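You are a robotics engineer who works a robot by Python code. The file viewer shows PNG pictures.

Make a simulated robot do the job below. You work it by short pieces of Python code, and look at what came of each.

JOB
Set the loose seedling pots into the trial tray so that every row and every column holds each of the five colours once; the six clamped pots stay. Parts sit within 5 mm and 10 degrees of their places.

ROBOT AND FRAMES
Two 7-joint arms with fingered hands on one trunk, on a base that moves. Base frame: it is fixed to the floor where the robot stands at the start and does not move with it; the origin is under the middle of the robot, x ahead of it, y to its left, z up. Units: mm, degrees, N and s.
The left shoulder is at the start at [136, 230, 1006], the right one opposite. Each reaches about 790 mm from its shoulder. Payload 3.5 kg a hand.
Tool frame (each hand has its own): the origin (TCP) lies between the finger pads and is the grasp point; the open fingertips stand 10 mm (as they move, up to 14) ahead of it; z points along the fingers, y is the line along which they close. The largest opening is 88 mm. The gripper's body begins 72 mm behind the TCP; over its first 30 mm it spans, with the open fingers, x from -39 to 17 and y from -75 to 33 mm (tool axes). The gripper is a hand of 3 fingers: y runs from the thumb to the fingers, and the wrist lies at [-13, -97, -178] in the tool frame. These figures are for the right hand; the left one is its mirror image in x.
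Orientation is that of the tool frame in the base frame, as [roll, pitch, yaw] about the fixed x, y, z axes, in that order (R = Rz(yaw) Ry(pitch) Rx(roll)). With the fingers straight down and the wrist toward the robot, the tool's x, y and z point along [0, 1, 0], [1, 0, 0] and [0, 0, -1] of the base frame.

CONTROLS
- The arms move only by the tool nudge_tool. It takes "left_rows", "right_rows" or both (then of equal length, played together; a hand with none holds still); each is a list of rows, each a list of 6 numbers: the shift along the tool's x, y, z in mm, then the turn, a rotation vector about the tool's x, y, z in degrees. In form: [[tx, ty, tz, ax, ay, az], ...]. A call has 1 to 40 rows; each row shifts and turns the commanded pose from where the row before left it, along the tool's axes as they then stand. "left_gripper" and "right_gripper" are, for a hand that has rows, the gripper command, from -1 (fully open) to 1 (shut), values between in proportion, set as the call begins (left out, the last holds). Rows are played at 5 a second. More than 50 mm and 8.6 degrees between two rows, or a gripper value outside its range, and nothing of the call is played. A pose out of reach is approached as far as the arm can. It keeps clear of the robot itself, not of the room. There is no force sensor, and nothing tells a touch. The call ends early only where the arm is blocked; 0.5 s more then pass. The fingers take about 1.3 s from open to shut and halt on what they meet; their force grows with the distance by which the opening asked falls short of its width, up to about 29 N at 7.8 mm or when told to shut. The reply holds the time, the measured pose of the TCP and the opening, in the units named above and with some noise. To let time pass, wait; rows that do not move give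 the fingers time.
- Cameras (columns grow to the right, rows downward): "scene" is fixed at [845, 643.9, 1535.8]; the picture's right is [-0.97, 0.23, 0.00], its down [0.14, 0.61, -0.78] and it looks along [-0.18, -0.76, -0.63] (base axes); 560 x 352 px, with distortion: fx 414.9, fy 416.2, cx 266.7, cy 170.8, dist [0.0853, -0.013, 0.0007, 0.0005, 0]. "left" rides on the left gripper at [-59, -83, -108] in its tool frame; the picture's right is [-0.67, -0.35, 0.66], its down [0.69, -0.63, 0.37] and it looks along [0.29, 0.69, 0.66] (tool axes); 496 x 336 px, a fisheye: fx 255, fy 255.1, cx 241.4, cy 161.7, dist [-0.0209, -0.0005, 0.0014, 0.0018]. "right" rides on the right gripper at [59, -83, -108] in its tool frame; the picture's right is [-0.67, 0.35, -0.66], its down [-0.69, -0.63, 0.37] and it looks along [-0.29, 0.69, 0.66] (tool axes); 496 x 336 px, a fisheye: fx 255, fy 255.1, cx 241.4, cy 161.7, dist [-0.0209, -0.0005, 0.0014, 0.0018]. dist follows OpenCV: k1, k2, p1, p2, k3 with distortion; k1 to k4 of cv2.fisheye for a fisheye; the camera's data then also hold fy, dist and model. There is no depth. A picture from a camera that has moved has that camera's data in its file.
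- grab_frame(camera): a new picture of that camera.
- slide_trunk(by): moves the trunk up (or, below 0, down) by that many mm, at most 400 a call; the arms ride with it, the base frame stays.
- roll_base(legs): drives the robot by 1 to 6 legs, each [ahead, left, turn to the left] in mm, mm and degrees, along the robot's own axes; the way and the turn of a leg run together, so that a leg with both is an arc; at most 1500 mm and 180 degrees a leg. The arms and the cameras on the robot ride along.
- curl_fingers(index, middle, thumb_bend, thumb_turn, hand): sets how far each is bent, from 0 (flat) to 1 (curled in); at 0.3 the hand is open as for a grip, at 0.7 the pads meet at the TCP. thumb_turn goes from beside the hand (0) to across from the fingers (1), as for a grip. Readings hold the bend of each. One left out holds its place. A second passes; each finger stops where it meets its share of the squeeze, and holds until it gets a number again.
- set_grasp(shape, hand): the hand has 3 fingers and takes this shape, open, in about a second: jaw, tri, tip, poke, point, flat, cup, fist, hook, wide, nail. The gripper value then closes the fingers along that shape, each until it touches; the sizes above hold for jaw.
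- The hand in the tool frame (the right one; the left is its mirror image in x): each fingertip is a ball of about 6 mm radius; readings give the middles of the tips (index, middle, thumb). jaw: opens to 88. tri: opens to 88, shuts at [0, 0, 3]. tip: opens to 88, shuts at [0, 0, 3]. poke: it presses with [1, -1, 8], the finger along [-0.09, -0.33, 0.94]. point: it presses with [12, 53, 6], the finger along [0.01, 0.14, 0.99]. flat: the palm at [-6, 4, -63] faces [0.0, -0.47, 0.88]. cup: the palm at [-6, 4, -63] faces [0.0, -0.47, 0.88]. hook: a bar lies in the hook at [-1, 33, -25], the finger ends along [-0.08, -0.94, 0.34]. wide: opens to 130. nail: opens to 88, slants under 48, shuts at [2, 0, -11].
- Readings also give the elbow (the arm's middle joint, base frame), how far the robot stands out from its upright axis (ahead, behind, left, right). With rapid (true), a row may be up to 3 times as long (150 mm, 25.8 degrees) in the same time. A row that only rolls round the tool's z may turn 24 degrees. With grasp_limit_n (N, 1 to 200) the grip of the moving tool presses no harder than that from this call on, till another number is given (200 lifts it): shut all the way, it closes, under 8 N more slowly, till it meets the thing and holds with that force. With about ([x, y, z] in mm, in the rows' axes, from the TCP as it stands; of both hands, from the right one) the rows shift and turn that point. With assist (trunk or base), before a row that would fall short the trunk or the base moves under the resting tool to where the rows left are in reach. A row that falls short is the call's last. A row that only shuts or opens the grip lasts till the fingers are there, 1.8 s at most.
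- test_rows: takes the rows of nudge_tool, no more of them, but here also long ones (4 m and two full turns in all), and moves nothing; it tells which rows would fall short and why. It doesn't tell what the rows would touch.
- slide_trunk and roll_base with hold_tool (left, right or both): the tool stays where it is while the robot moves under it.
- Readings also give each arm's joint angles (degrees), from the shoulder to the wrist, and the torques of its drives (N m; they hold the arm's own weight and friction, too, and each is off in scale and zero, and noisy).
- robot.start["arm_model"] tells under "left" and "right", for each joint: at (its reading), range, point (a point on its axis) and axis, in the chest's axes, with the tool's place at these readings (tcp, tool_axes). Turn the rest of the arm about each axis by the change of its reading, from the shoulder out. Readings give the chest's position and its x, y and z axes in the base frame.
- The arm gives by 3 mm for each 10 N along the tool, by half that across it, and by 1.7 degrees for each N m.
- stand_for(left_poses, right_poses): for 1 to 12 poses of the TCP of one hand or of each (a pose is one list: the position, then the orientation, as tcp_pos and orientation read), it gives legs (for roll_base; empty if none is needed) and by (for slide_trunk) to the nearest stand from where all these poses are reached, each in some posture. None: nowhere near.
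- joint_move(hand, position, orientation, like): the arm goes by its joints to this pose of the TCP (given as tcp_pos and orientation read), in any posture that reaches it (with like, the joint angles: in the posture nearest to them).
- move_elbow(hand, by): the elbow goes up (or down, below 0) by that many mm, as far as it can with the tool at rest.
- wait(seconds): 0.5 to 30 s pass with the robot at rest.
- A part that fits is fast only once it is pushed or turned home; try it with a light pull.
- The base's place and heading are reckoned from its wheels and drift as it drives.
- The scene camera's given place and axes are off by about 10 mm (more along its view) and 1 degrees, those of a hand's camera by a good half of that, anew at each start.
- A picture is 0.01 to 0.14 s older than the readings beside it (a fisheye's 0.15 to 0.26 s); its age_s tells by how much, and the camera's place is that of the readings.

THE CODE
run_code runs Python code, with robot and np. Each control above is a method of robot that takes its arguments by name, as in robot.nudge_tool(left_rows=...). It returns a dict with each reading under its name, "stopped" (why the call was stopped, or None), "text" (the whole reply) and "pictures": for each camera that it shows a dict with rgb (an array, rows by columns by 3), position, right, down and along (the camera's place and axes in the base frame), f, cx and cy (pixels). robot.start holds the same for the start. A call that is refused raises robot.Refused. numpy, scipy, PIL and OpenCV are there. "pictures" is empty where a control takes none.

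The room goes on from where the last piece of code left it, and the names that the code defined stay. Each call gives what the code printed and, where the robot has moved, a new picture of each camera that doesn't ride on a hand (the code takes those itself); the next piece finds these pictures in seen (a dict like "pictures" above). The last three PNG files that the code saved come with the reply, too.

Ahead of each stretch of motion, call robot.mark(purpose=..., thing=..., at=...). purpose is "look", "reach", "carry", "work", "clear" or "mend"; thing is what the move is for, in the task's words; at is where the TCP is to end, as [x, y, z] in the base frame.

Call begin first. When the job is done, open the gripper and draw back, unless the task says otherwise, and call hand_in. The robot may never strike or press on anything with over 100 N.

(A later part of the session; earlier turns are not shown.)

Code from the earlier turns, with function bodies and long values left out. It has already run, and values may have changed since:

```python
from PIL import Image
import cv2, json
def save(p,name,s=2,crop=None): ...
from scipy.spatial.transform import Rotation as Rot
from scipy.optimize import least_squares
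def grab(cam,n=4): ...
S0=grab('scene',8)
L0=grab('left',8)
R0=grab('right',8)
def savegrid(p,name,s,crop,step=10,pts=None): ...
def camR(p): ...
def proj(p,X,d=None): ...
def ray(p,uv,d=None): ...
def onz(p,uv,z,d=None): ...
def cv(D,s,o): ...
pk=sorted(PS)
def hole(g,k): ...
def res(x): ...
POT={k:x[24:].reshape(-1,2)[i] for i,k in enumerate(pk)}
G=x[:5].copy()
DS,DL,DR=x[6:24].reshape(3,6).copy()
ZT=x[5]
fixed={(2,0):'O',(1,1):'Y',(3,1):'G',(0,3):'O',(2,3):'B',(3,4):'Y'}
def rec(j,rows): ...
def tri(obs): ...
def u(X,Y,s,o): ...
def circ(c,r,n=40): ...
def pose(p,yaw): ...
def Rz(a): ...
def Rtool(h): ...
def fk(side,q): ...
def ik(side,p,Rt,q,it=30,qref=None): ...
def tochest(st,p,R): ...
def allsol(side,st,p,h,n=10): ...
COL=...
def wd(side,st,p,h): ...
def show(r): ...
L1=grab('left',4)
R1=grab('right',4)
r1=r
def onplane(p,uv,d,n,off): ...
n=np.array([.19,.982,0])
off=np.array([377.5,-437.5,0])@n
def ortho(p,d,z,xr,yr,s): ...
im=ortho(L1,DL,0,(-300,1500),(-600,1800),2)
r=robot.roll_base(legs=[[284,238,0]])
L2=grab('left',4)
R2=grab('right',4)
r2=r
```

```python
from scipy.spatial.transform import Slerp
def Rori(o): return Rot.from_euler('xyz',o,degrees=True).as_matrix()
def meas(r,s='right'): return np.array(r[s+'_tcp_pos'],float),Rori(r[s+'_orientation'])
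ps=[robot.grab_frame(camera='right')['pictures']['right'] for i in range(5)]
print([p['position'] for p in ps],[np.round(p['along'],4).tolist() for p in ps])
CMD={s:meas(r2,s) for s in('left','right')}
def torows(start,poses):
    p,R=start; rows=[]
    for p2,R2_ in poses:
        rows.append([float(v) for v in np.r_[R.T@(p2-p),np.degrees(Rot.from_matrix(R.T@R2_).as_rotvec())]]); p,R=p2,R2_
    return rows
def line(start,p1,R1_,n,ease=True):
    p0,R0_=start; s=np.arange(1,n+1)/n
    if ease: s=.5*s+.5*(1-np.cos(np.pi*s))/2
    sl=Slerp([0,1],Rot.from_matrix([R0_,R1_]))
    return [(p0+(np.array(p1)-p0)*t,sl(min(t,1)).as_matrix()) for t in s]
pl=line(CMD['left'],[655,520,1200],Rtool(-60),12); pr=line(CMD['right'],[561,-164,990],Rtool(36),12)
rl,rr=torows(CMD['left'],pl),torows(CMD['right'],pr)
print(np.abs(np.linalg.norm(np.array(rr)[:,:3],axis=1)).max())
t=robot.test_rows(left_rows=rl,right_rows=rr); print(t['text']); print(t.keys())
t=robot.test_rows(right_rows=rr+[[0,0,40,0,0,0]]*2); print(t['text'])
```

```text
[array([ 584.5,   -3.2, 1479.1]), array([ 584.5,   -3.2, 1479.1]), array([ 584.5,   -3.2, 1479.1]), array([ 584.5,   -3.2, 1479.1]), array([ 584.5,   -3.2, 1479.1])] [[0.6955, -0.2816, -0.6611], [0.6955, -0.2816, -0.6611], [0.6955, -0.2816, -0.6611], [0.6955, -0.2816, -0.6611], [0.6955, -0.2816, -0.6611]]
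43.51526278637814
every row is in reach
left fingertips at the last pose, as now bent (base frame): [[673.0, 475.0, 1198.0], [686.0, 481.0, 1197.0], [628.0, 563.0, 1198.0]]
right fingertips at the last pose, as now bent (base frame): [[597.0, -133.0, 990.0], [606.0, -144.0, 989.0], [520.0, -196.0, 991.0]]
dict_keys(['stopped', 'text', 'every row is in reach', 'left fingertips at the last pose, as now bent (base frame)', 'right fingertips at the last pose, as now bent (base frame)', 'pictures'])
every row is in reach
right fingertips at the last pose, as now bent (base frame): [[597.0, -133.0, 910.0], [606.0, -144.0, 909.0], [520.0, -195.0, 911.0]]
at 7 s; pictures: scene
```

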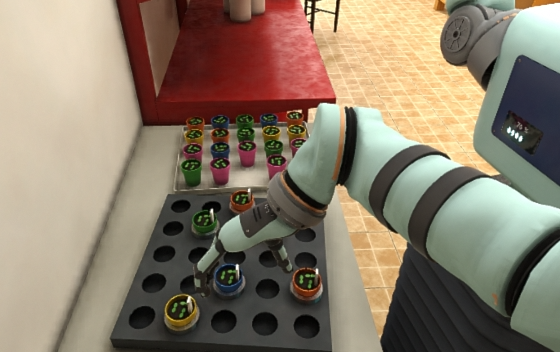

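```python
def gv(w): return 1-w/44.
robot.mark(purpose='reach',thing='blue seedling pot',at=[561,-164,911])
r=robot.nudge_tool(left_rows=rl,right_rows=rr,right_gripper=gv(66)); show(r); print(r['right_fingertips'],list(r['pictures']))
CMD['left']=pl[-1];CMD['right']=pr[-1]
L3=grab('left',4); R3=grab('right',4); r3=r
save(L3,'l.png');save(R3,'r.png',3)
```

```text
stopped None t 10.9
left [653.2, 519.6, 1200.6] [179.8, 0.0, 30.0] w 87.6 q [75.0, 104.7, -59.7, 121.9, 144.9, -67.4, -9.2] el [368.0, 758.4, 1361.8]
right [561.3, -166.6, 991.7] [-179.9, 0.1, 126.1] w 66.9 q [60.1, 120.7, -101.1, 129.7, 133.1, -14.8, -51.3] el [289.3, -278.0, 1375.6]
[[5.1, 38.7, 3.9], [-8.2, 39.0, 3.0], [0.6, -39.7, 2.9]] []
at 11 s; pictures: scene, l.png, r.png
```

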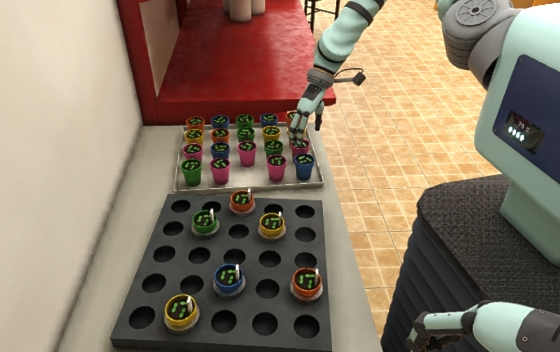

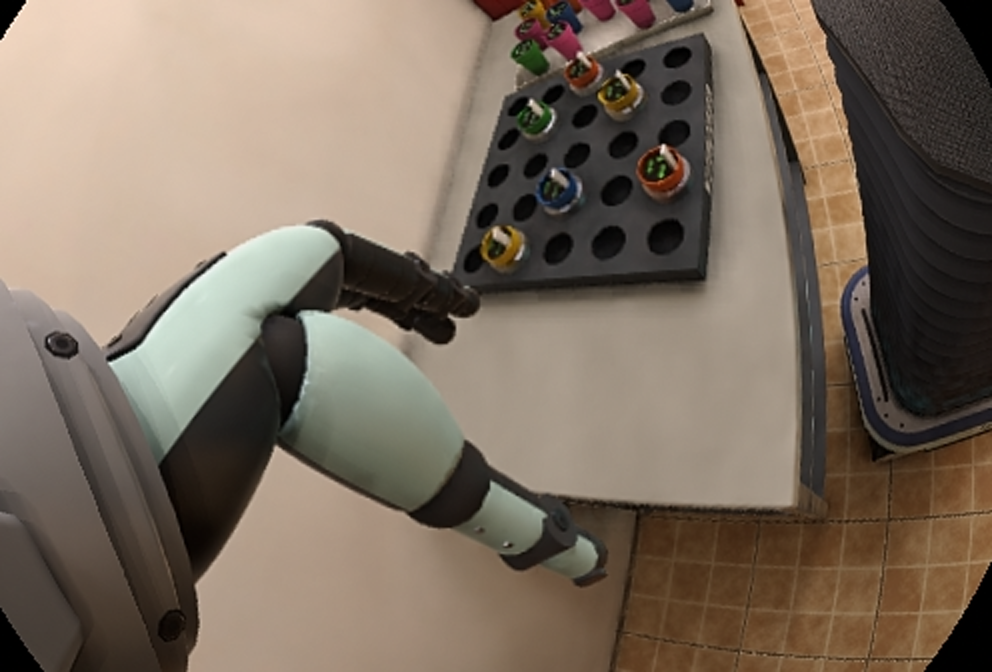

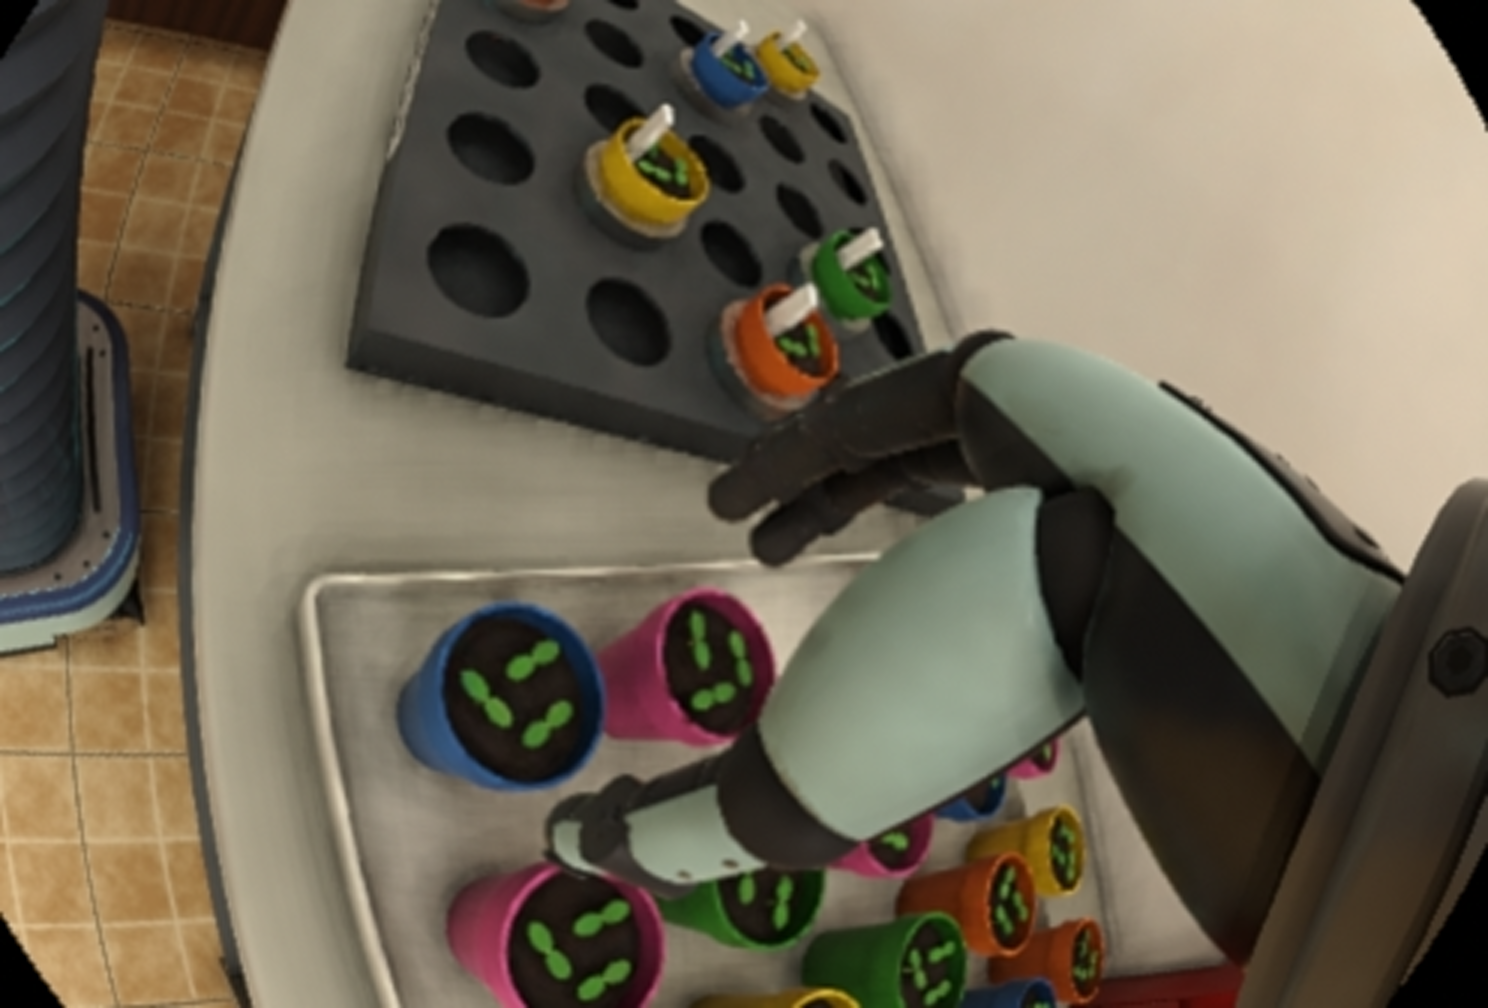

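```python
np.set_printoptions(precision=2,suppress=True,linewidth=160)
for p,rr_ in((R0,robot.start),(R1,r1),(R2,r2),(R3,r3)):
    t,R=meas(rr_); print(R.T@(p['position']-t),np.degrees(Rot.from_matrix(R.T@camR(p)).as_rotvec()))
for p,rr_ in((L0,robot.start),(L1,r1),(L2,r2),(L3,r3)):
    t,R=meas(rr_,'left'); print(R.T@(p['position']-t),np.degrees(Rot.from_matrix(R.T@camR(p)).as_rotvec()))
g=robot.grab_frame(camera='right'); print(g['text'],g['taken'])
t=robot.test_rows(right_rows=[[0,0,0,0,0,0]]); print(t['text'])
def allpts():
    return np.vstack([circ([*POT[k],ZT],23.5) for k in pk]+[circ(hole(G,(i,j)),20.3) for i in range(5) for j in range(5) if (i,j) not in fixed])
savegrid(R3,'r.png',3,(0,0,496,336),20,proj(R3,allpts(),DR))
savegrid(R2,'r2.png',4,(0,80,260,336),20,proj(R2,allpts(),DR))
```

```text
[  58.79  -82.89 -106.85] [-41.58  46.77 130.76]
[  59.39  -83.   -106.5 ] [-41.72  46.82 130.8 ]
[  56.94  -82.7  -108.  ] [-41.42  46.9  130.73]
[  60.59  -84.21 -107.66] [-41.72  47.   130.83]
[ -58.1   -83.68 -108.41] [ -41.77  -47.05 -130.86]
[ -58.61  -82.47 -107.77] [ -41.67  -47.   -130.84]
[ -60.46  -83.26 -106.27] [ -41.66  -46.97 -130.81]
[ -59.14  -82.39 -107.39] [ -41.68  -46.66 -130.73]
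taken 
every row is in reach
right fingertips at the last pose, as now bent (base frame): [[589.0, -139.0, 988.0], [597.0, -150.0, 989.0], [528.0, -190.0, 989.0]]
at 11 s; pictures: scene, r.png, r2.png
```

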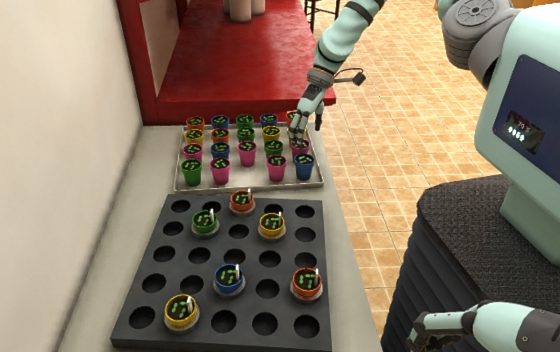

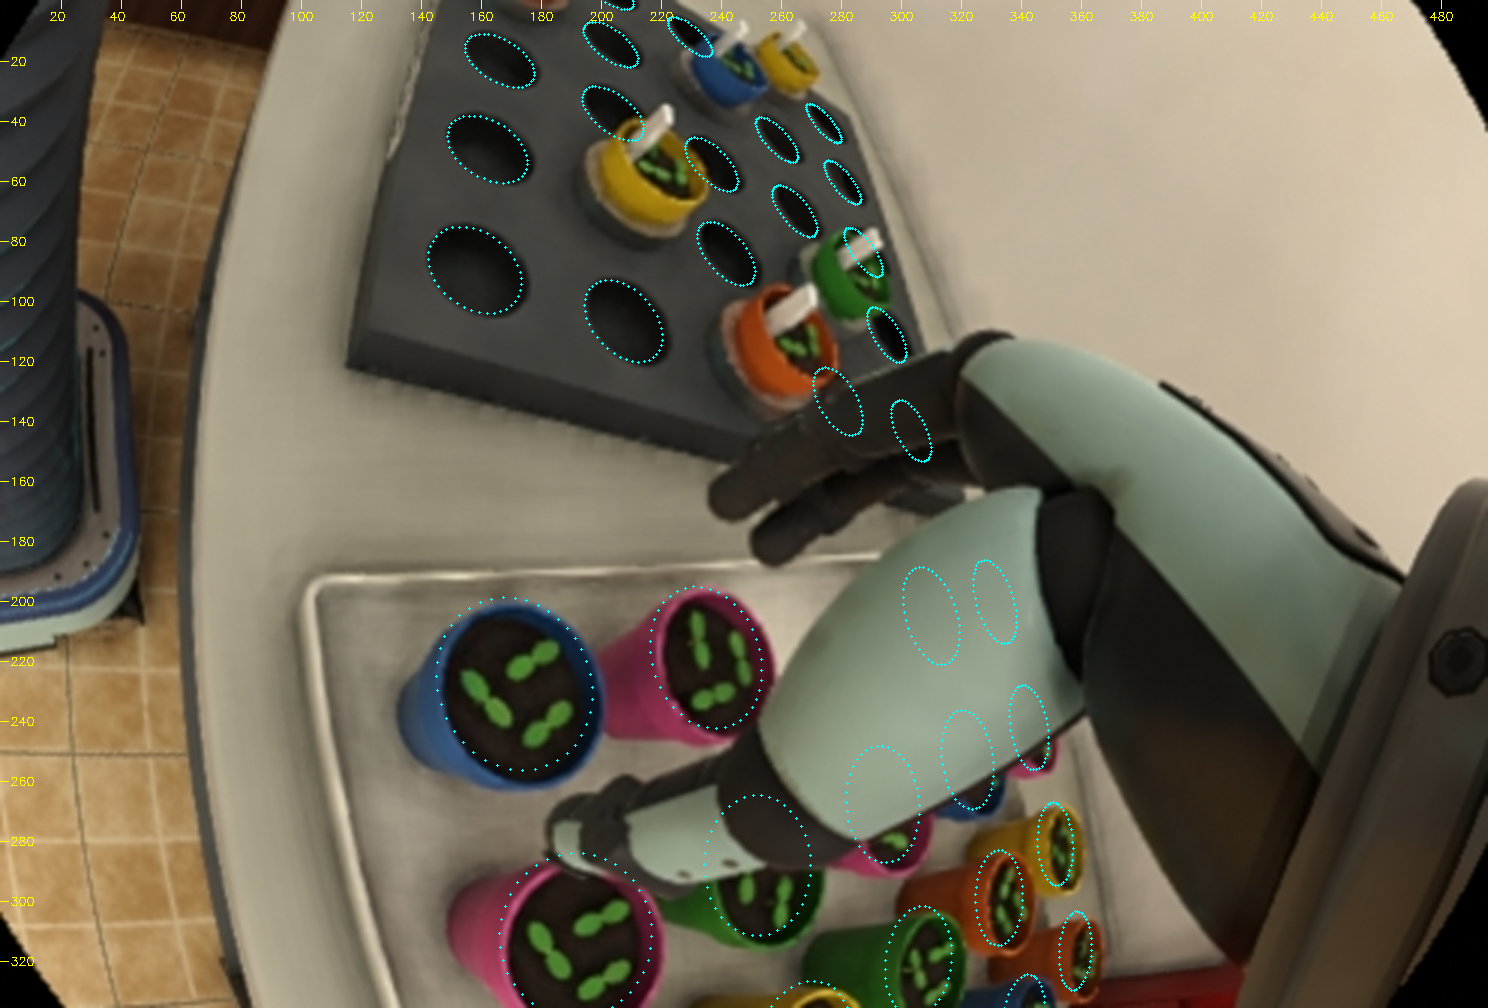

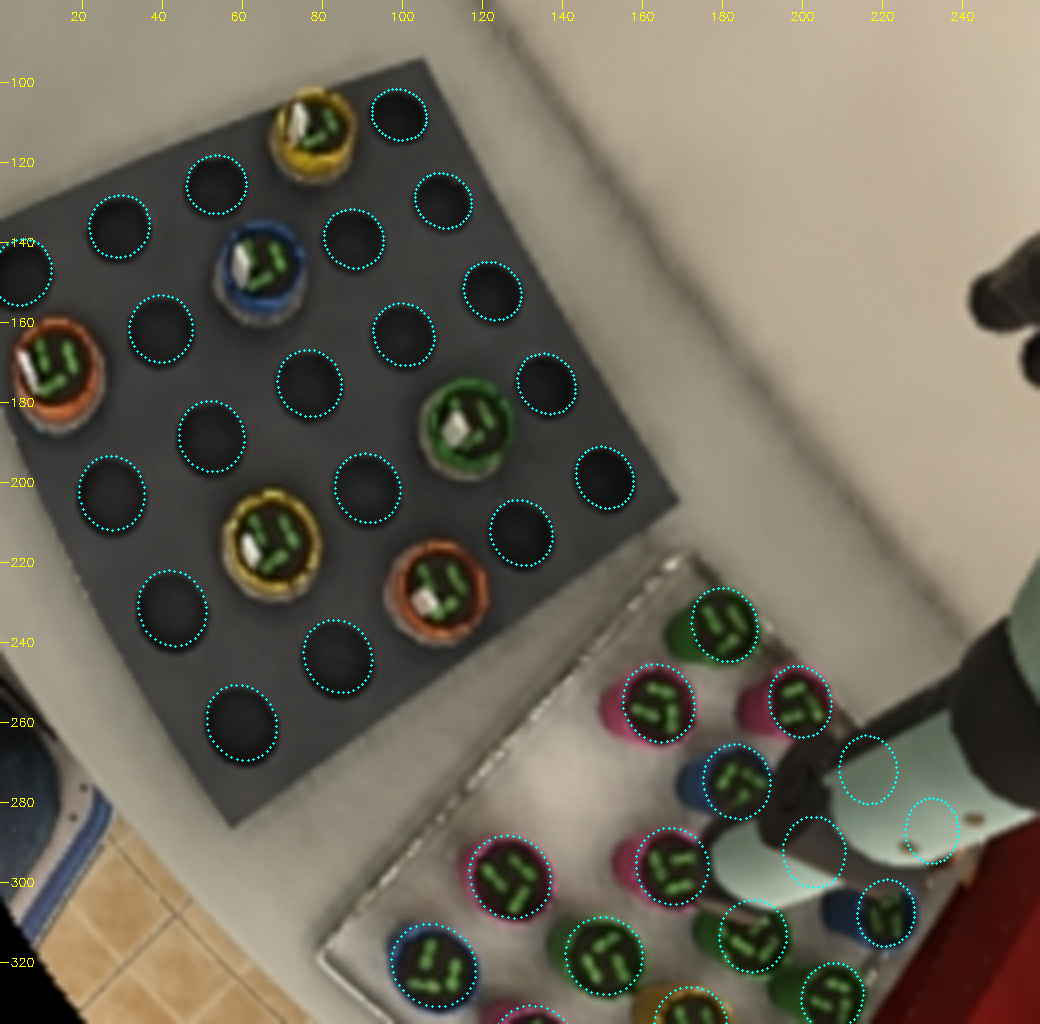

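```python
from scipy.ndimage import map_coordinates, gaussian_filter1d
CAMT=np.array([59,-83.1,-107.6]); CAMR=Rot.from_rotvec(np.radians([-41.65,46.9,130.8])).as_matrix()
def tcp_of(p):
    R=camR(p)@CAMR.T; return p['position']-R@CAMT,R
def mk(polys,dil=3):
    m=np.zeros((336,496),np.uint8)
    for q in polys: cv2.fillPoly(m,[np.round(q).astype(np.int32)],1)
    return cv2.dilate(m,np.ones((2*dil+1,2*dil+1),np.uint8))>0
P66=np.array([(705,500),(740,440),(830,375),(960,335),(1020,330),(1160,370),(1400,570),(1488,470),(1488,1008),(1220,1008),(1230,950),(1085,730),(860,860),(680,900),(560,880),(540,820),(620,770),(720,750),(790,620),(880,540),(780,570)])/3
P88=np.array([(483,310),(515,275),(640,225),(680,220),(780,250),(935,380),(992,315),(992,672),(815,672),(820,635),(720,485),(560,555),(440,610),(370,622),(345,595),(400,530),(480,495),(530,400),(590,345),(520,358)])/2
MASK={('right',66):mk([P66]),('right',88):mk([P88]),('left',88):mk([np.c_[483-P88[:,0],P88[:,1]],np.array([(0,140),(20,140),(20,336),(0,336)])])}
HUE={'B':(45,85,140),'P':(200,65,120),'G':(50,120,35),'Y':(205,160,25),'O':(195,80,25)}
def chan(p,c):
    key='_c'+c
    if key not in p:
        im=p['rgb'].astype(float)
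        if c=='V': p[key]=im.max(2)
        elif c=='L': p[key]=im.mean(2)
        else:
            h=np.array(HUE[c],float);h-=h.mean();h/=np.linalg.norm(h); p[key]=im@h
    return p[key]
def campose(p,d):
    R=camR(p); return p['position']+R@d[:3],R@Rot.from_rotvec(np.radians(d[3:6])).as_matrix()
def occluded(c,X,cyl):
    # cyl rows: x,y,r,z0,z1
    out=np.zeros(len(X),bool)
    for x_,y_,r_,z0,z1 in cyl:
        for z in np.linspace(z0,z1,7):
            t=(z-X[:,2])/(c[2]-X[:,2]); Q=X+(c-X)*t[:,None]
            out|=(t>0)&(t<1)&(np.hypot(Q[:,0]-x_,Q[:,1]-y_)<r_)
    return out
def findedge(img,uv,nrm,w,pol,thr):
    s=np.arange(-w,w+.01,.25); tg=np.c_[-nrm[:,1],nrm[:,0]]; prof=0
    for o in(-.6,0,.6):
        Q=uv[:,None,:]+s[None,:,None]*nrm[:,None,:]+o*tg[:,None,:]
        prof=prof+map_coordinates(img,[Q[...,1],Q[...,0]],order=1,mode='nearest')/3
    g=pol*gaussian_filter1d(prof,2.2,axis=1,order=1,mode='nearest')*4
    i=np.argmax(g*np.exp(-.5*(s/(1.2*w))**2),1); ar=np.arange(len(uv))
    for _ in range(4):
        i=np.clip(i,1,len(s)-2); i=i+(g[ar,i+1]>g[ar,i])-(g[ar,i-1]>g[ar,i]).astype(int)
    ok=(i>1)&(i<len(s)-2); i=np.clip(i,1,len(s)-2)
    a,b,c=g[ar,i-1],g[ar,i],g[ar,i+1]; ok&=b>thr
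    off=s[i]+.25*np.clip(.5*(a-c)/np.minimum(a-2*b+c,-1e-6),-1,1)
    return uv+nrm*off[:,None],ok
def inimg(p,uv,mask):
    H,W=p['rgb'].shape[:2]
    ok=(uv[:,0]>4)&(uv[:,0]<W-5)&(uv[:,1]>4)&(uv[:,1]<H-5)
    if p['model']=='fisheye': ok&=np.hypot(uv[:,0]-p['cx'],uv[:,1]-p['cy'])<268
    if mask is not None:
        ok&=~mask[np.clip(uv[:,1],0,H-1).astype(int),np.clip(uv[:,0],0,W-1).astype(int)]
    return ok
def ring(p,d,cen,r,t,ch,pol,w,thr,cyl,mask,W=None,A=None):
    """edge points of a circle; W maps world->frame of the picture"""
    e=np.c_[np.cos(t),np.sin(t),0*t]; e2=np.c_[-np.sin(t),np.cos(t),0*t]
    if A is not None: e=e@A.T;e2=e2@A.T
    X=cen+r*e; f=(lambda Y:Y) if W is None else W
    uv=proj(p,f(X),d); tg=proj(p,f(X+.1*e2),d)-uv; ou=proj(p,f(X+.1*e),d)-uv
    n=np.c_[tg[:,1],-tg[:,0]]; n/=np.linalg.norm(n,axis=1)[:,None]; n*=np.sign((n*ou).sum(1))[:,None]
    c=campose(p,d)[0]
    ok=inimg(p,uv,mask)&~occluded(c,X,cyl)
    if not ok.any(): return t[:0],uv[:0],n[:0]
    t,uv,n=t[ok],uv[ok],n[ok]
    m,ok=findedge(chan(p,ch),uv,n,w,pol,thr)
    return t[ok],m[ok],n[ok]
FR=[dict(p=S0,cam='scene',pre=1,mask=None),dict(p=L0,cam='left',pre=1,mask=MASK['left',88]),dict(p=R0,cam='right',pre=1,mask=MASK['right',88]),dict(p=R1,cam='right',pre=1,mask=MASK['right',88]),
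    dict(p=L2,cam='left',pre=0,mask=MASK['left',88]),dict(p=R2,cam='right',pre=0,mask=MASK['right',88]),dict(p=L3,cam='left',pre=0,mask=MASK['left',88]),dict(p=R3,cam='right',pre=0,mask=MASK['right',66])]
for f in FR: f['e']=np.zeros(6); f['pots']=set(pk); f['filled']=set()
D={'scene':DS.copy(),'left':DL.copy(),'right':DR.copy()}
DRIFT=np.zeros(3)
SH=np.array([ZT,20.5,24.,22.,21.5,4.,17.,54.])  # ztop,rhole,rout,rin,rsoil,dsoil,rbot,H
def pre(X,dr): return (X-[700,-100,0])@Rz(dr[2]).T+[700+dr[0],-100+dr[1],0]
def cyls(f,skip=None):
    c=[(*POT[k],25,SH[0]-45,SH[0]+1) for k in f['pots'] if k!=skip]
    for k in fixed:
        h=hole(G,k); c+=[(h[0],h[1],31,h[2]+1,h[2]+18),(h[0],h[1],26,h[2]+18,h[2]+35),(h[0]-13,h[1]+4,12,h[2]+35,h[2]+63)]
    for k in f['filled']:
        h=hole(G,k); c+=[(h[0],h[1],26,h[2]+1,h[2]+35)]
    return c+f.get('extra',[])
# types: (radius index, z offset function)
def extract(f,w):
    p=f['p']; d=D[f['cam']]+f['e']; W=(lambda X:pre(X,DRIFT)) if f['pre'] else None; c=campose(p,d)[0]; E=[]
    cy=cyls(f)
    for i in range(5):
        for j in range(5):
            if (i,j) in fixed or (i,j) in f['filled']: continue
            t,m,n=ring(p,d,hole(G,(i,j)),SH[1],np.linspace(0,2*np.pi,24,endpoint=False),'L',1,w,2.5,cy,f['mask'],W)
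            E+=[(0,i,j,a,*b,*e) for a,b,e in zip(t,m,n)]
    for k in f['pots']:
        cen=np.r_[POT[k],SH[0]]; a0=np.arctan2(c[1]-cen[1],c[0]-cen[0]); cy=cyls(f,k); ii=pk.index(k)
        near=a0+np.radians(np.linspace(-75,75,10)); far=near+np.pi
        for ty,cc,r_,tt,ch,pol in((1,cen,SH[2],a0+np.pi+np.radians(np.linspace(-90,90,12)),COL[k],-1),(2,cen,SH[3],near,'V',1),(3,cen-[0,0,SH[5]],SH[4],far,'V',1),(4,cen-[0,0,SH[7]],SH[6],near,COL[k],-1)):
            if ty==4 and np.hypot(*(c-cen)[:2])/(c[2]-cen[2])<.35: continue
            t,m,n=ring(p,d,cc,r_,tt,ch,pol,w,4,cy,f['mask'],W)
            E+=[(ty,ii,0,a,*b,*e) for a,b,e in zip(t,m,n)]
    f['E']=np.array(E).reshape(-1,8)
def edgeres(f,d,g,sh,P,dr):
    E=f['E']; ty=E[:,0].astype(int)
    rad=np.array([sh[1],sh[2],sh[3],sh[4],sh[6]])[ty]; z=np.array([g[2],sh[0],sh[0],sh[0]-sh[5],sh[0]-sh[7]])[ty]
    xy=np.where((ty==0)[:,None],g[:2]+((E[:,1:3]-2)*g[4])@Rz(g[3])[:2,:2].T,P[np.where(ty==0,0,E[:,1]).astype(int)])
    X=np.c_[xy[:,0]+rad*np.cos(E[:,3]),xy[:,1]+rad*np.sin(E[:,3]),z]
    if f['pre']: X=pre(X,dr)
    return ((proj(f['p'],X,d)-E[:,4:6])*E[:,6:8]).sum(1)
def tipres(d,obs):
    p=dict(R3); p['position']=CAMT; p['right'],p['down'],p['along']=CAMR.T
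    return np.concatenate([proj(p,X,d)[0]-uv for X,uv in obs]) if obs else np.zeros(0)
TIPS=[]
def ba(FR,w):
    global G,SH,DRIFT
    for f in FR: extract(f,w)
    def un(x): return x[:5],x[5:13],x[13:16],dict(zip(('scene','left','right'),x[16:34].reshape(3,6))),x[34:72].reshape(-1,2),x[72:].reshape(-1,6)
    def fun(x):
        g,sh,dr,dd,P,es=un(x); o=[]
        for f,e in zip(FR,es):
            r_=edgeres(f,dd[f['cam']]+e,g,sh,P,dr)/np.where(f['E'][:,0]==0,.35,.6)
            o.append(np.sign(r_)*np.sqrt(np.log1p(r_**2))*.7); o.append(e/np.array([.3,.3,.3,.05,.05,.05]))
        o+=[dd['scene']/[8,8,15,1,1,1],dd['left']/[4,4,5,.6,.6,.6],dd['right']/[4,4,5,.6,.6,.6],dr/[8,8,.6],tipres(dd['right'],TIPS)/1.5]
        return np.concatenate(o)
    x0=np.r_[G,SH,DRIFT,D['scene'],D['left'],D['right'],np.array([POT[k] for k in pk]).ravel(),np.array([f['e'] for f in FR]).ravel()]
    s=least_squares(fun,x0,max_nfev=15)
    G,SH,DRIFT,dd,P,es=un(s.x); D.update(dd)
    for k,q in zip(pk,P): POT[k]=q
    for f,e in zip(FR,es): f['e']=e
    sd=np.sqrt(np.diag(np.linalg.pinv(s.jac.T@s.jac)))
    return sd
for w in(4,3,2,2): sd=ba(FR,w)
def rep(sd):
    print('G',G,sd[:5],'\nSH',SH,'\ndrift',DRIFT,'\n',D,sd[28:34])
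    for f in FR:
        r_=edgeres(f,D[f['cam']]+f['e'],G,SH,np.array([POT[k] for k in pk]),DRIFT); print(f['cam'],len(r_),np.median(np.abs(r_)).round(2),f['e'])
rep(sd); print(POT)
def allpts():
    return np.vstack([circ([*POT[k],SH[0]],SH[2]) for k in pk]+[circ([*POT[k],SH[0]-SH[7]],SH[6],20) for k in pk]+[circ(hole(G,(i,j)),SH[1]) for i in range(5) for j in range(5) if (i,j) not in fixed])
t3,R3t=tcp_of(R3); print(t3)
tips=np.array(r3['right_fingertips'])@R3t.T+t3
savegrid(R3,'r.png',5,(100,60,330,320),20,proj(R3,np.vstack([allpts(),tips]),D['right']+FR[-1]['e']))
```

```text
G [782.83  78.86 889.31 -16.85  69.82] [0.61 0.56 2.95 0.09 0.08] 
SH [919.79  21.39  25.87  22.64  22.63   0.65  17.16  54.04] 
drift [ 0.14  1.16 -0.05] 
 {'scene': array([-4.61,  4.24, 19.1 ,  1.71, -0.02, -0.07]), 'left': array([-2.75, -0.25, -2.48, -0.56,  0.4 ,  0.41]), 'right': array([ 4.91,  0.71,  9.99,  0.2 , -0.  , -0.3 ])} [2.02 1.29 2.08 0.07 0.06 0.06]
scene 1019 0.14 [-0.01  0.01  0.01  0.   -0.   -0.  ]
left 716 0.17 [-0.   -0.29 -0.07  0.05  0.03  0.  ]
right 751 0.2 [ 0.18 -0.47 -0.18  0.1   0.04  0.05]
right 1134 0.17 [-0.04  0.23 -0.33 -0.01 -0.09 -0.05]
left 273 0.19 [ 0.12  0.38  0.1  -0.06  0.01  0.03]
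right 776 0.13 [ 0.11  0.18  0.13 -0.09  0.07  0.01]
left 556 0.17 [-0.13 -0.09 -0.04  0.   -0.03 -0.03]
right 532 0.21 [-0.22  0.07  0.41 -0.   -0.02 -0.01]
{(0, 0): array([ 563.75, -166.33]), (0, 1): array([ 553.8 , -235.53]), (0, 2): array([ 543.98, -305.  ]), (0, 3): array([ 527.4, -380.1]), (1, 0): array([ 633.01, -176.23]), (1, 1): array([ 623.33, -245.44]), (1, 2): array([ 613.22, -314.52]), (1, 3): array([ 603.22, -383.74]), (2, 1): array([ 692.51, -255.18]), (2, 2): array([ 682.71, -324.26]), (2, 3): array([ 672.56, -393.53]), (3, 0): array([ 771.49, -195.88]), (3, 1): array([ 761.66, -264.83]), (3, 2): array([ 751.92, -334.41]), (3, 3): array([ 741.57, -403.61]), (4, 0): array([ 840.86, -205.89]), (4, 1): array([ 830.72, -274.99]), (4, 2): array([ 820.51, -344.01]), (4, 3): array([ 811.26, -413.2 ])}
[ 559.6  -165.98  991.89]
at 11 s; pictures: r.png
```

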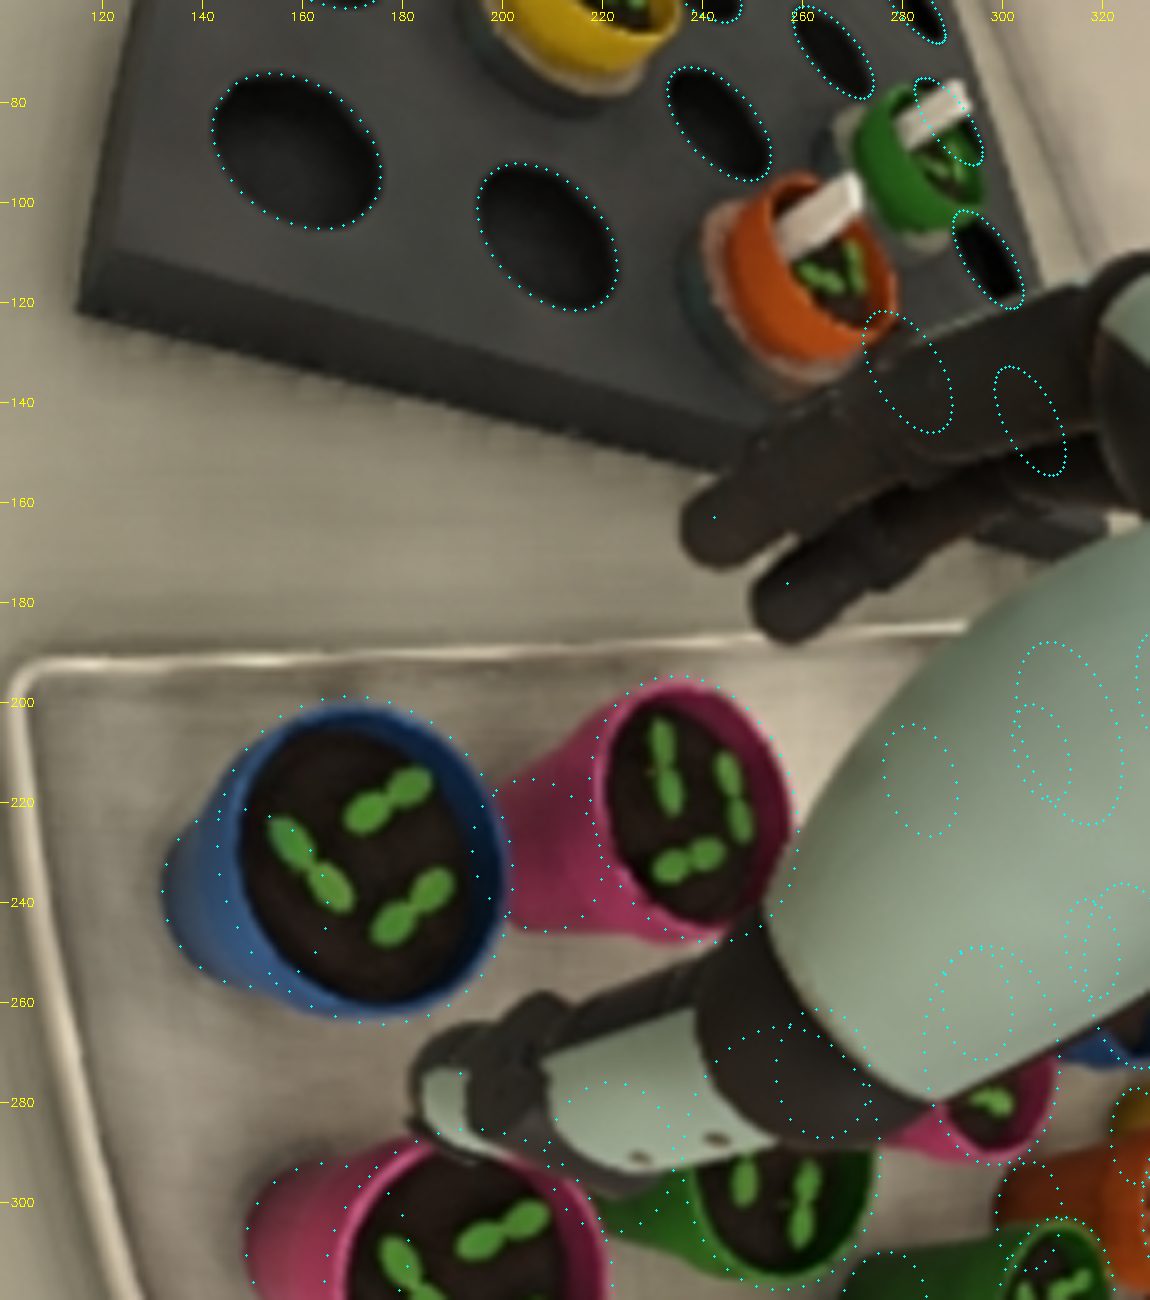

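```python
BIAS={c:np.zeros(5) for c in('scene','left','right')}
TIPS=[([5.2,38.7,3.5],np.array([243.7,165.0])),([-8.5,39.2,3.3],np.array([257.6,179.8])),([0.3,-39.7,2.9],np.array([193.5,277.]))]
def ba(FR,w,nf=15):
    global G,SH,DRIFT
    for f in FR:
        extract(f,w); f['E']=f['E'][f['E'][:,0]!=3]
    cams=('scene','left','right')
    def un(x): return x[:5],x[5:13],x[13:16],dict(zip(cams,x[16:34].reshape(3,6))),x[34:72].reshape(-1,2),dict(zip(cams,x[72:87].reshape(3,5))),x[87:].reshape(-1,6)
    P0=np.array([POT[k] for k in pk])
    def fun(x):
        g,sh,dr,dd,P,bi,es=un(x); o=[]
        for f,e in zip(FR,es):
            r_=(edgeres(f,dd[f['cam']]+e,g,sh,P,dr)-bi[f['cam']][f['E'][:,0].astype(int)])/np.where(f['E'][:,0]==0,.3,.5)
            o.append(np.sign(r_)*np.sqrt(np.log1p(r_**2))*.7); o.append(e/np.array([.3,.3,.3,.05,.05,.05]))
        o+=[dd['scene']/[8,8,15,1,1,1],dd['left']/[4,4,6,.6,.6,.6],dd['right']/[4,4,6,.6,.6,.6],dr/[8,8,.6],tipres(dd['right'],TIPS)/1.2,x[72:87],(sh[4:6]-[22,4]),(P-P0).ravel()/20]
        return np.concatenate(o)
    x0=np.r_[G,SH,DRIFT,D['scene'],D['left'],D['right'],P0.ravel(),np.concatenate([BIAS[c] for c in cams]),np.array([f['e'] for f in FR]).ravel()]
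    s=least_squares(fun,x0,max_nfev=nf)
    G,SH,DRIFT,dd,P,bi,es=un(s.x); D.update(dd); BIAS.update(bi)
    for k,q in zip(pk,P): POT[k]=q
    for f,e in zip(FR,es): f['e']=e
    return np.sqrt(np.diag(np.linalg.pinv(s.jac.T@s.jac)))
for w in(2,2): sd=ba(FR,w)
rep(sd); print(BIAS,tipres(D['right'],TIPS)); print({k:v.round(1).tolist() for k,v in POT.items()})
savegrid(R3,'r.png',5,(100,60,330,320),20,proj(R3,np.vstack([allpts(),tips]),D['right']+FR[-1]['e']))
savegrid(L0,'l.png',8,(370,20,496,140),20,proj(L0,pre(np.vstack([circ([*POT[k],SH[0]-dz],SH[2],60) for k in [(0,0),(1,0),(0,1)] for dz in (0,14)]),DRIFT),D['left']+FR[1]['e']))
```

```text
G [782.75  79.73 889.72 -16.92  69.75] [0.51 0.39 0.92 0.07 0.06] 
SH [919.76  22.2   24.95  23.02  22.     4.    18.05  54.17] 
drift [ 0.24  0.8  -0.04] 
 {'scene': array([-4.86,  4.02, 19.01,  1.69,  0.01, -0.03]), 'left': array([-3.52,  0.2 , -2.19, -0.53,  0.43,  0.46]), 'right': array([ 4.16, -0.74,  9.88,  0.15,  0.03, -0.28])} [0.42 0.52 1.   0.06 0.05 0.06]
scene 830 0.35 [-0.01  0.01  0.01  0.    0.   -0.  ]
left 636 0.36 [ 0.03 -0.35  0.07  0.05  0.01  0.02]
right 587 0.42 [ 0.17 -0.37 -0.35  0.1   0.04  0.05]
right 940 0.4 [-0.06  0.18 -0.27 -0.   -0.1  -0.07]
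left 272 0.31 [ 0.03  0.37 -0.03 -0.05  0.01  0.03]
right 701 0.36 [ 0.07  0.25  0.14 -0.11  0.05 -0.  ]
left 523 0.37 [-0.08 -0.02 -0.05 -0.   -0.02 -0.04]
right 468 0.48 [-0.1   0.09  0.49  0.    0.01  0.03]
{'scene': array([ 0.34, -0.5 ,  0.26, -0.  ,  0.39]), 'left': array([ 0.36, -0.42,  0.15, -0.  ,  0.39]), 'right': array([ 0.38, -0.48,  0.33,  0.  ,  0.53])} [-0.43 -0.14 -0.07 -1.28 -0.04 -0.15]
{(0, 0): [563.7, -165.0], (0, 1): [553.8, -234.3], (0, 2): [544.1, -303.4], (0, 3): [527.4, -378.6], (1, 0): [632.8, -175.0], (1, 1): [623.0, -244.2], (1, 2): [613.1, -313.1], (1, 3): [602.9, -381.9], (2, 1): [692.3, -254.0], (2, 2): [682.1, -322.9], (2, 3): [672.2, -391.9], (3, 0): [771.1, -194.7], (3, 1): [760.8, -263.4], (3, 2): [751.6, -333.1], (3, 3): [740.7, -402.2], (4, 0): [839.9, -204.8], (4, 1): [829.9, -273.8], (4, 2): [820.0, -342.8], (4, 3): [810.5, -412.3]}
at 11 s; pictures: r.png, l.png
```

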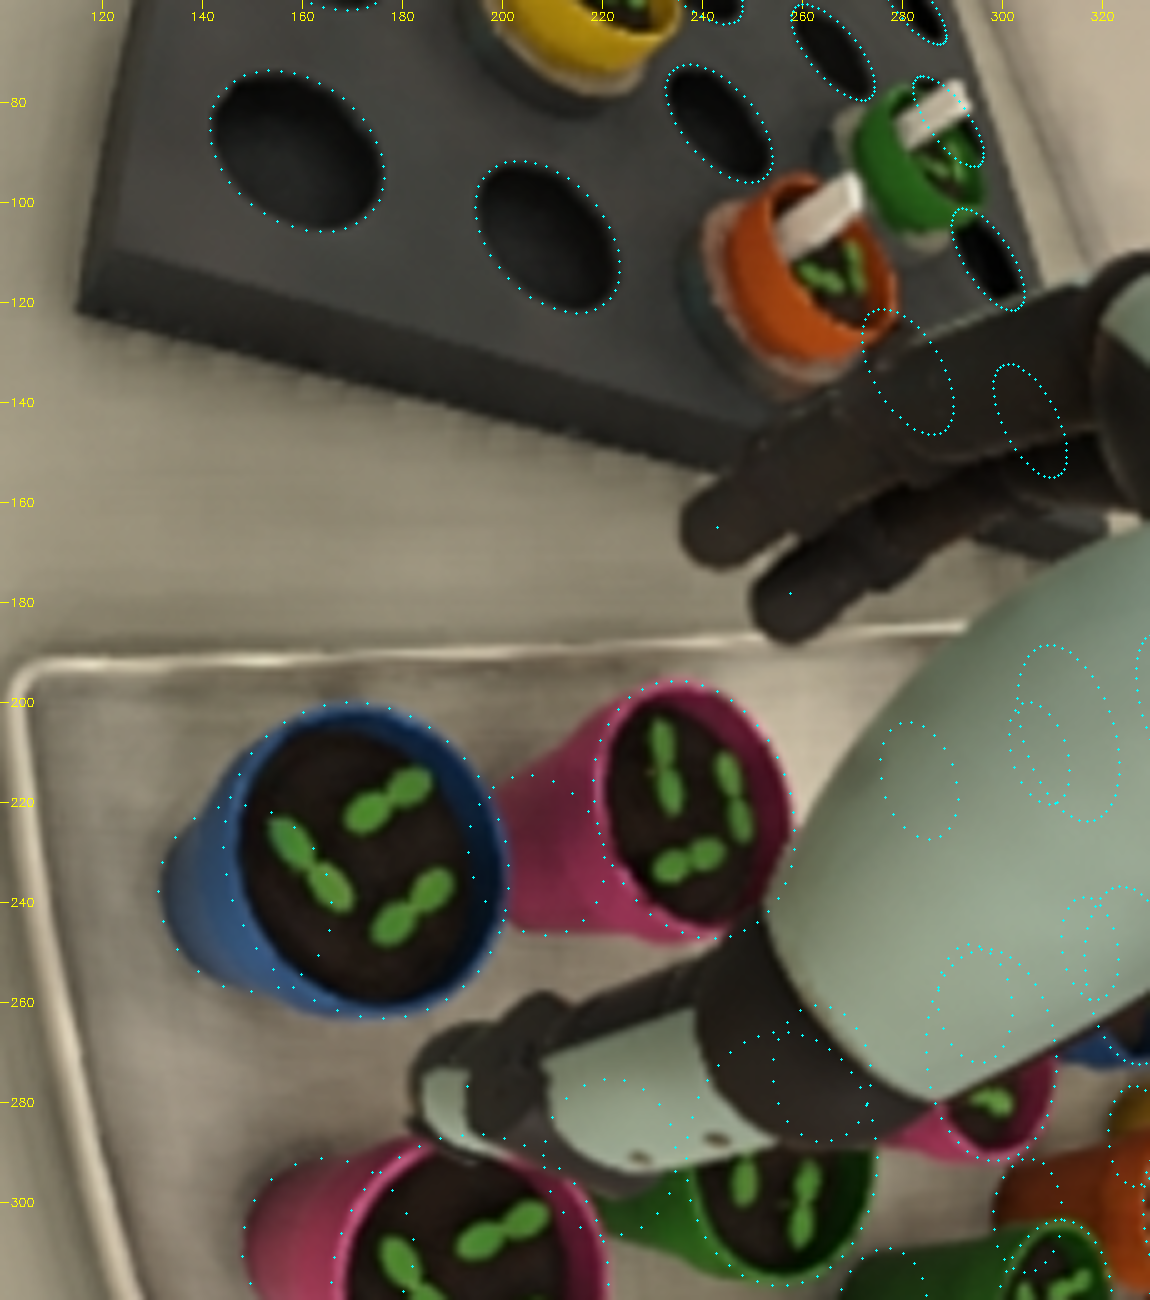

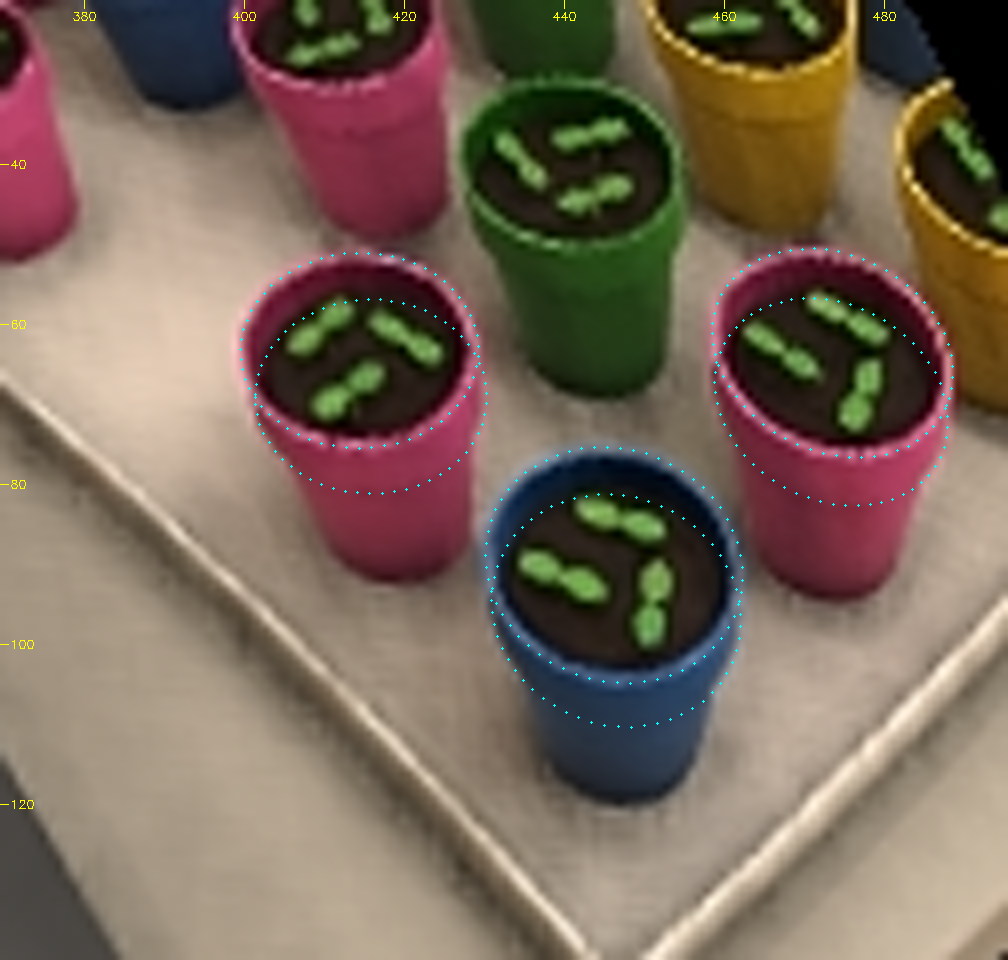

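```python
LOG=[]
def here(n=3):
    p=grab('right',n); return p,tcp_of(p)
def go(poses,start,**kw):
    rows=torows(start,poses); r=robot.nudge_tool(right_rows=rows,**kw)
    p,cur=here()
    err=cur[0]-poses[-1][0]; er=np.degrees(Rot.from_matrix(cur[1]@poses[-1][1].T).as_rotvec())
    print('t',r['clock'],'stop',r['stopped'],'n',len(rows),'at',cur[0].round(1),'err',err.round(1),er.round(2),'w',r['right_width'],'q',np.round(r['right_joint angles']),'el',np.round(r['right_elbow']))
    LOG.append((r,p,poses[-1])); return r,p,cur
ZG=915.
def grasp_pose(k,h): 
    R=Rtool(h); return np.r_[POT[k],ZG]+R@[1.5,0,0],R
cur=tcp_of(R3); gp=grasp_pose((0,0),36)
path=[(np.r_[cur[0][:2]+(gp[0]-cur[0])[:2]*s,z],gp[1]) for s,z in((.5,970),(1,944),(1,925),(1,ZG))]
r,p,cur=go(path,cur)
R4=p
savegrid(p,'r.png',4,(110,90,360,320),20,proj(p,allpts(),D['right']))
```

```text
t 12.4 stop None n 4 at [ 564.  -163.6  914.9] err [ 1.2  0.1 -0.1] [-0.04  0.27  0.01] w 66.9 q [ 28. 108. -77. 123. 165.  -3. -92.] el [ 336. -296. 1326.]
at 12 s; pictures: scene, r.png
```

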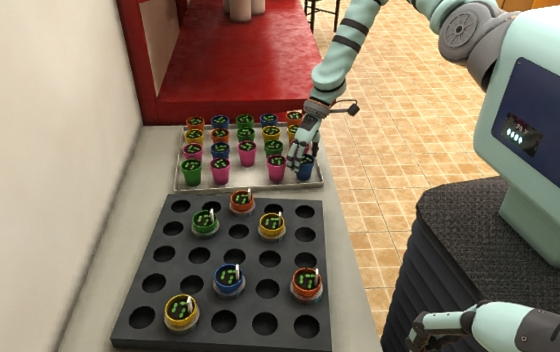

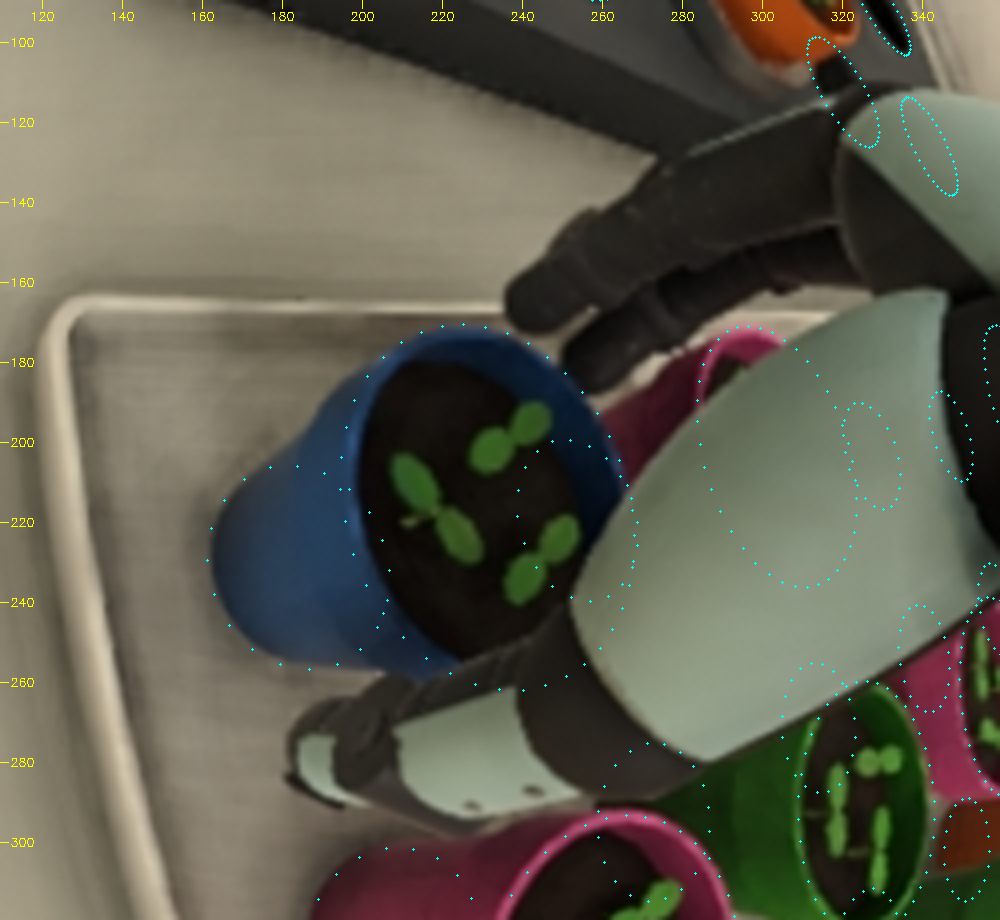

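```python
r=robot.nudge_tool(right_rows=[[0,0,0,0,0,0]],right_gripper=1,grasp_limit_n=10); show(r); print(r['right_fingertips'],r['right_bend'])
p,cur=here(); print(cur[0]); R5=p
savegrid(p,'r.png',4,(110,90,360,320),20,proj(p,allpts(),D['right']))
```

```text
stopped None t 13.9
left [654.2, 520.6, 1200.1] [179.9, 0.0, 30.0] w 87.6 q [77.3, 104.9, -61.2, 121.6, 145.6, -68.1, -8.9] el [370.5, 758.0, 1361.7]
right [564.8, -164.1, 915.8] [-179.8, 0.0, 126.1] w 45.4 q [27.7, 108.1, -77.6, 122.9, 165.0, -3.0, -91.5] el [336.3, -295.8, 1325.9]
[[5.7, 27.2, 3.7], [-9.1, 26.8, 3.6], [-0.1, -31.2, 2.7]] [0.5, 0.51, 0.48, 1.0]
[ 564.07 -163.33  915.08]
at 14 s; pictures: scene, r.png
```

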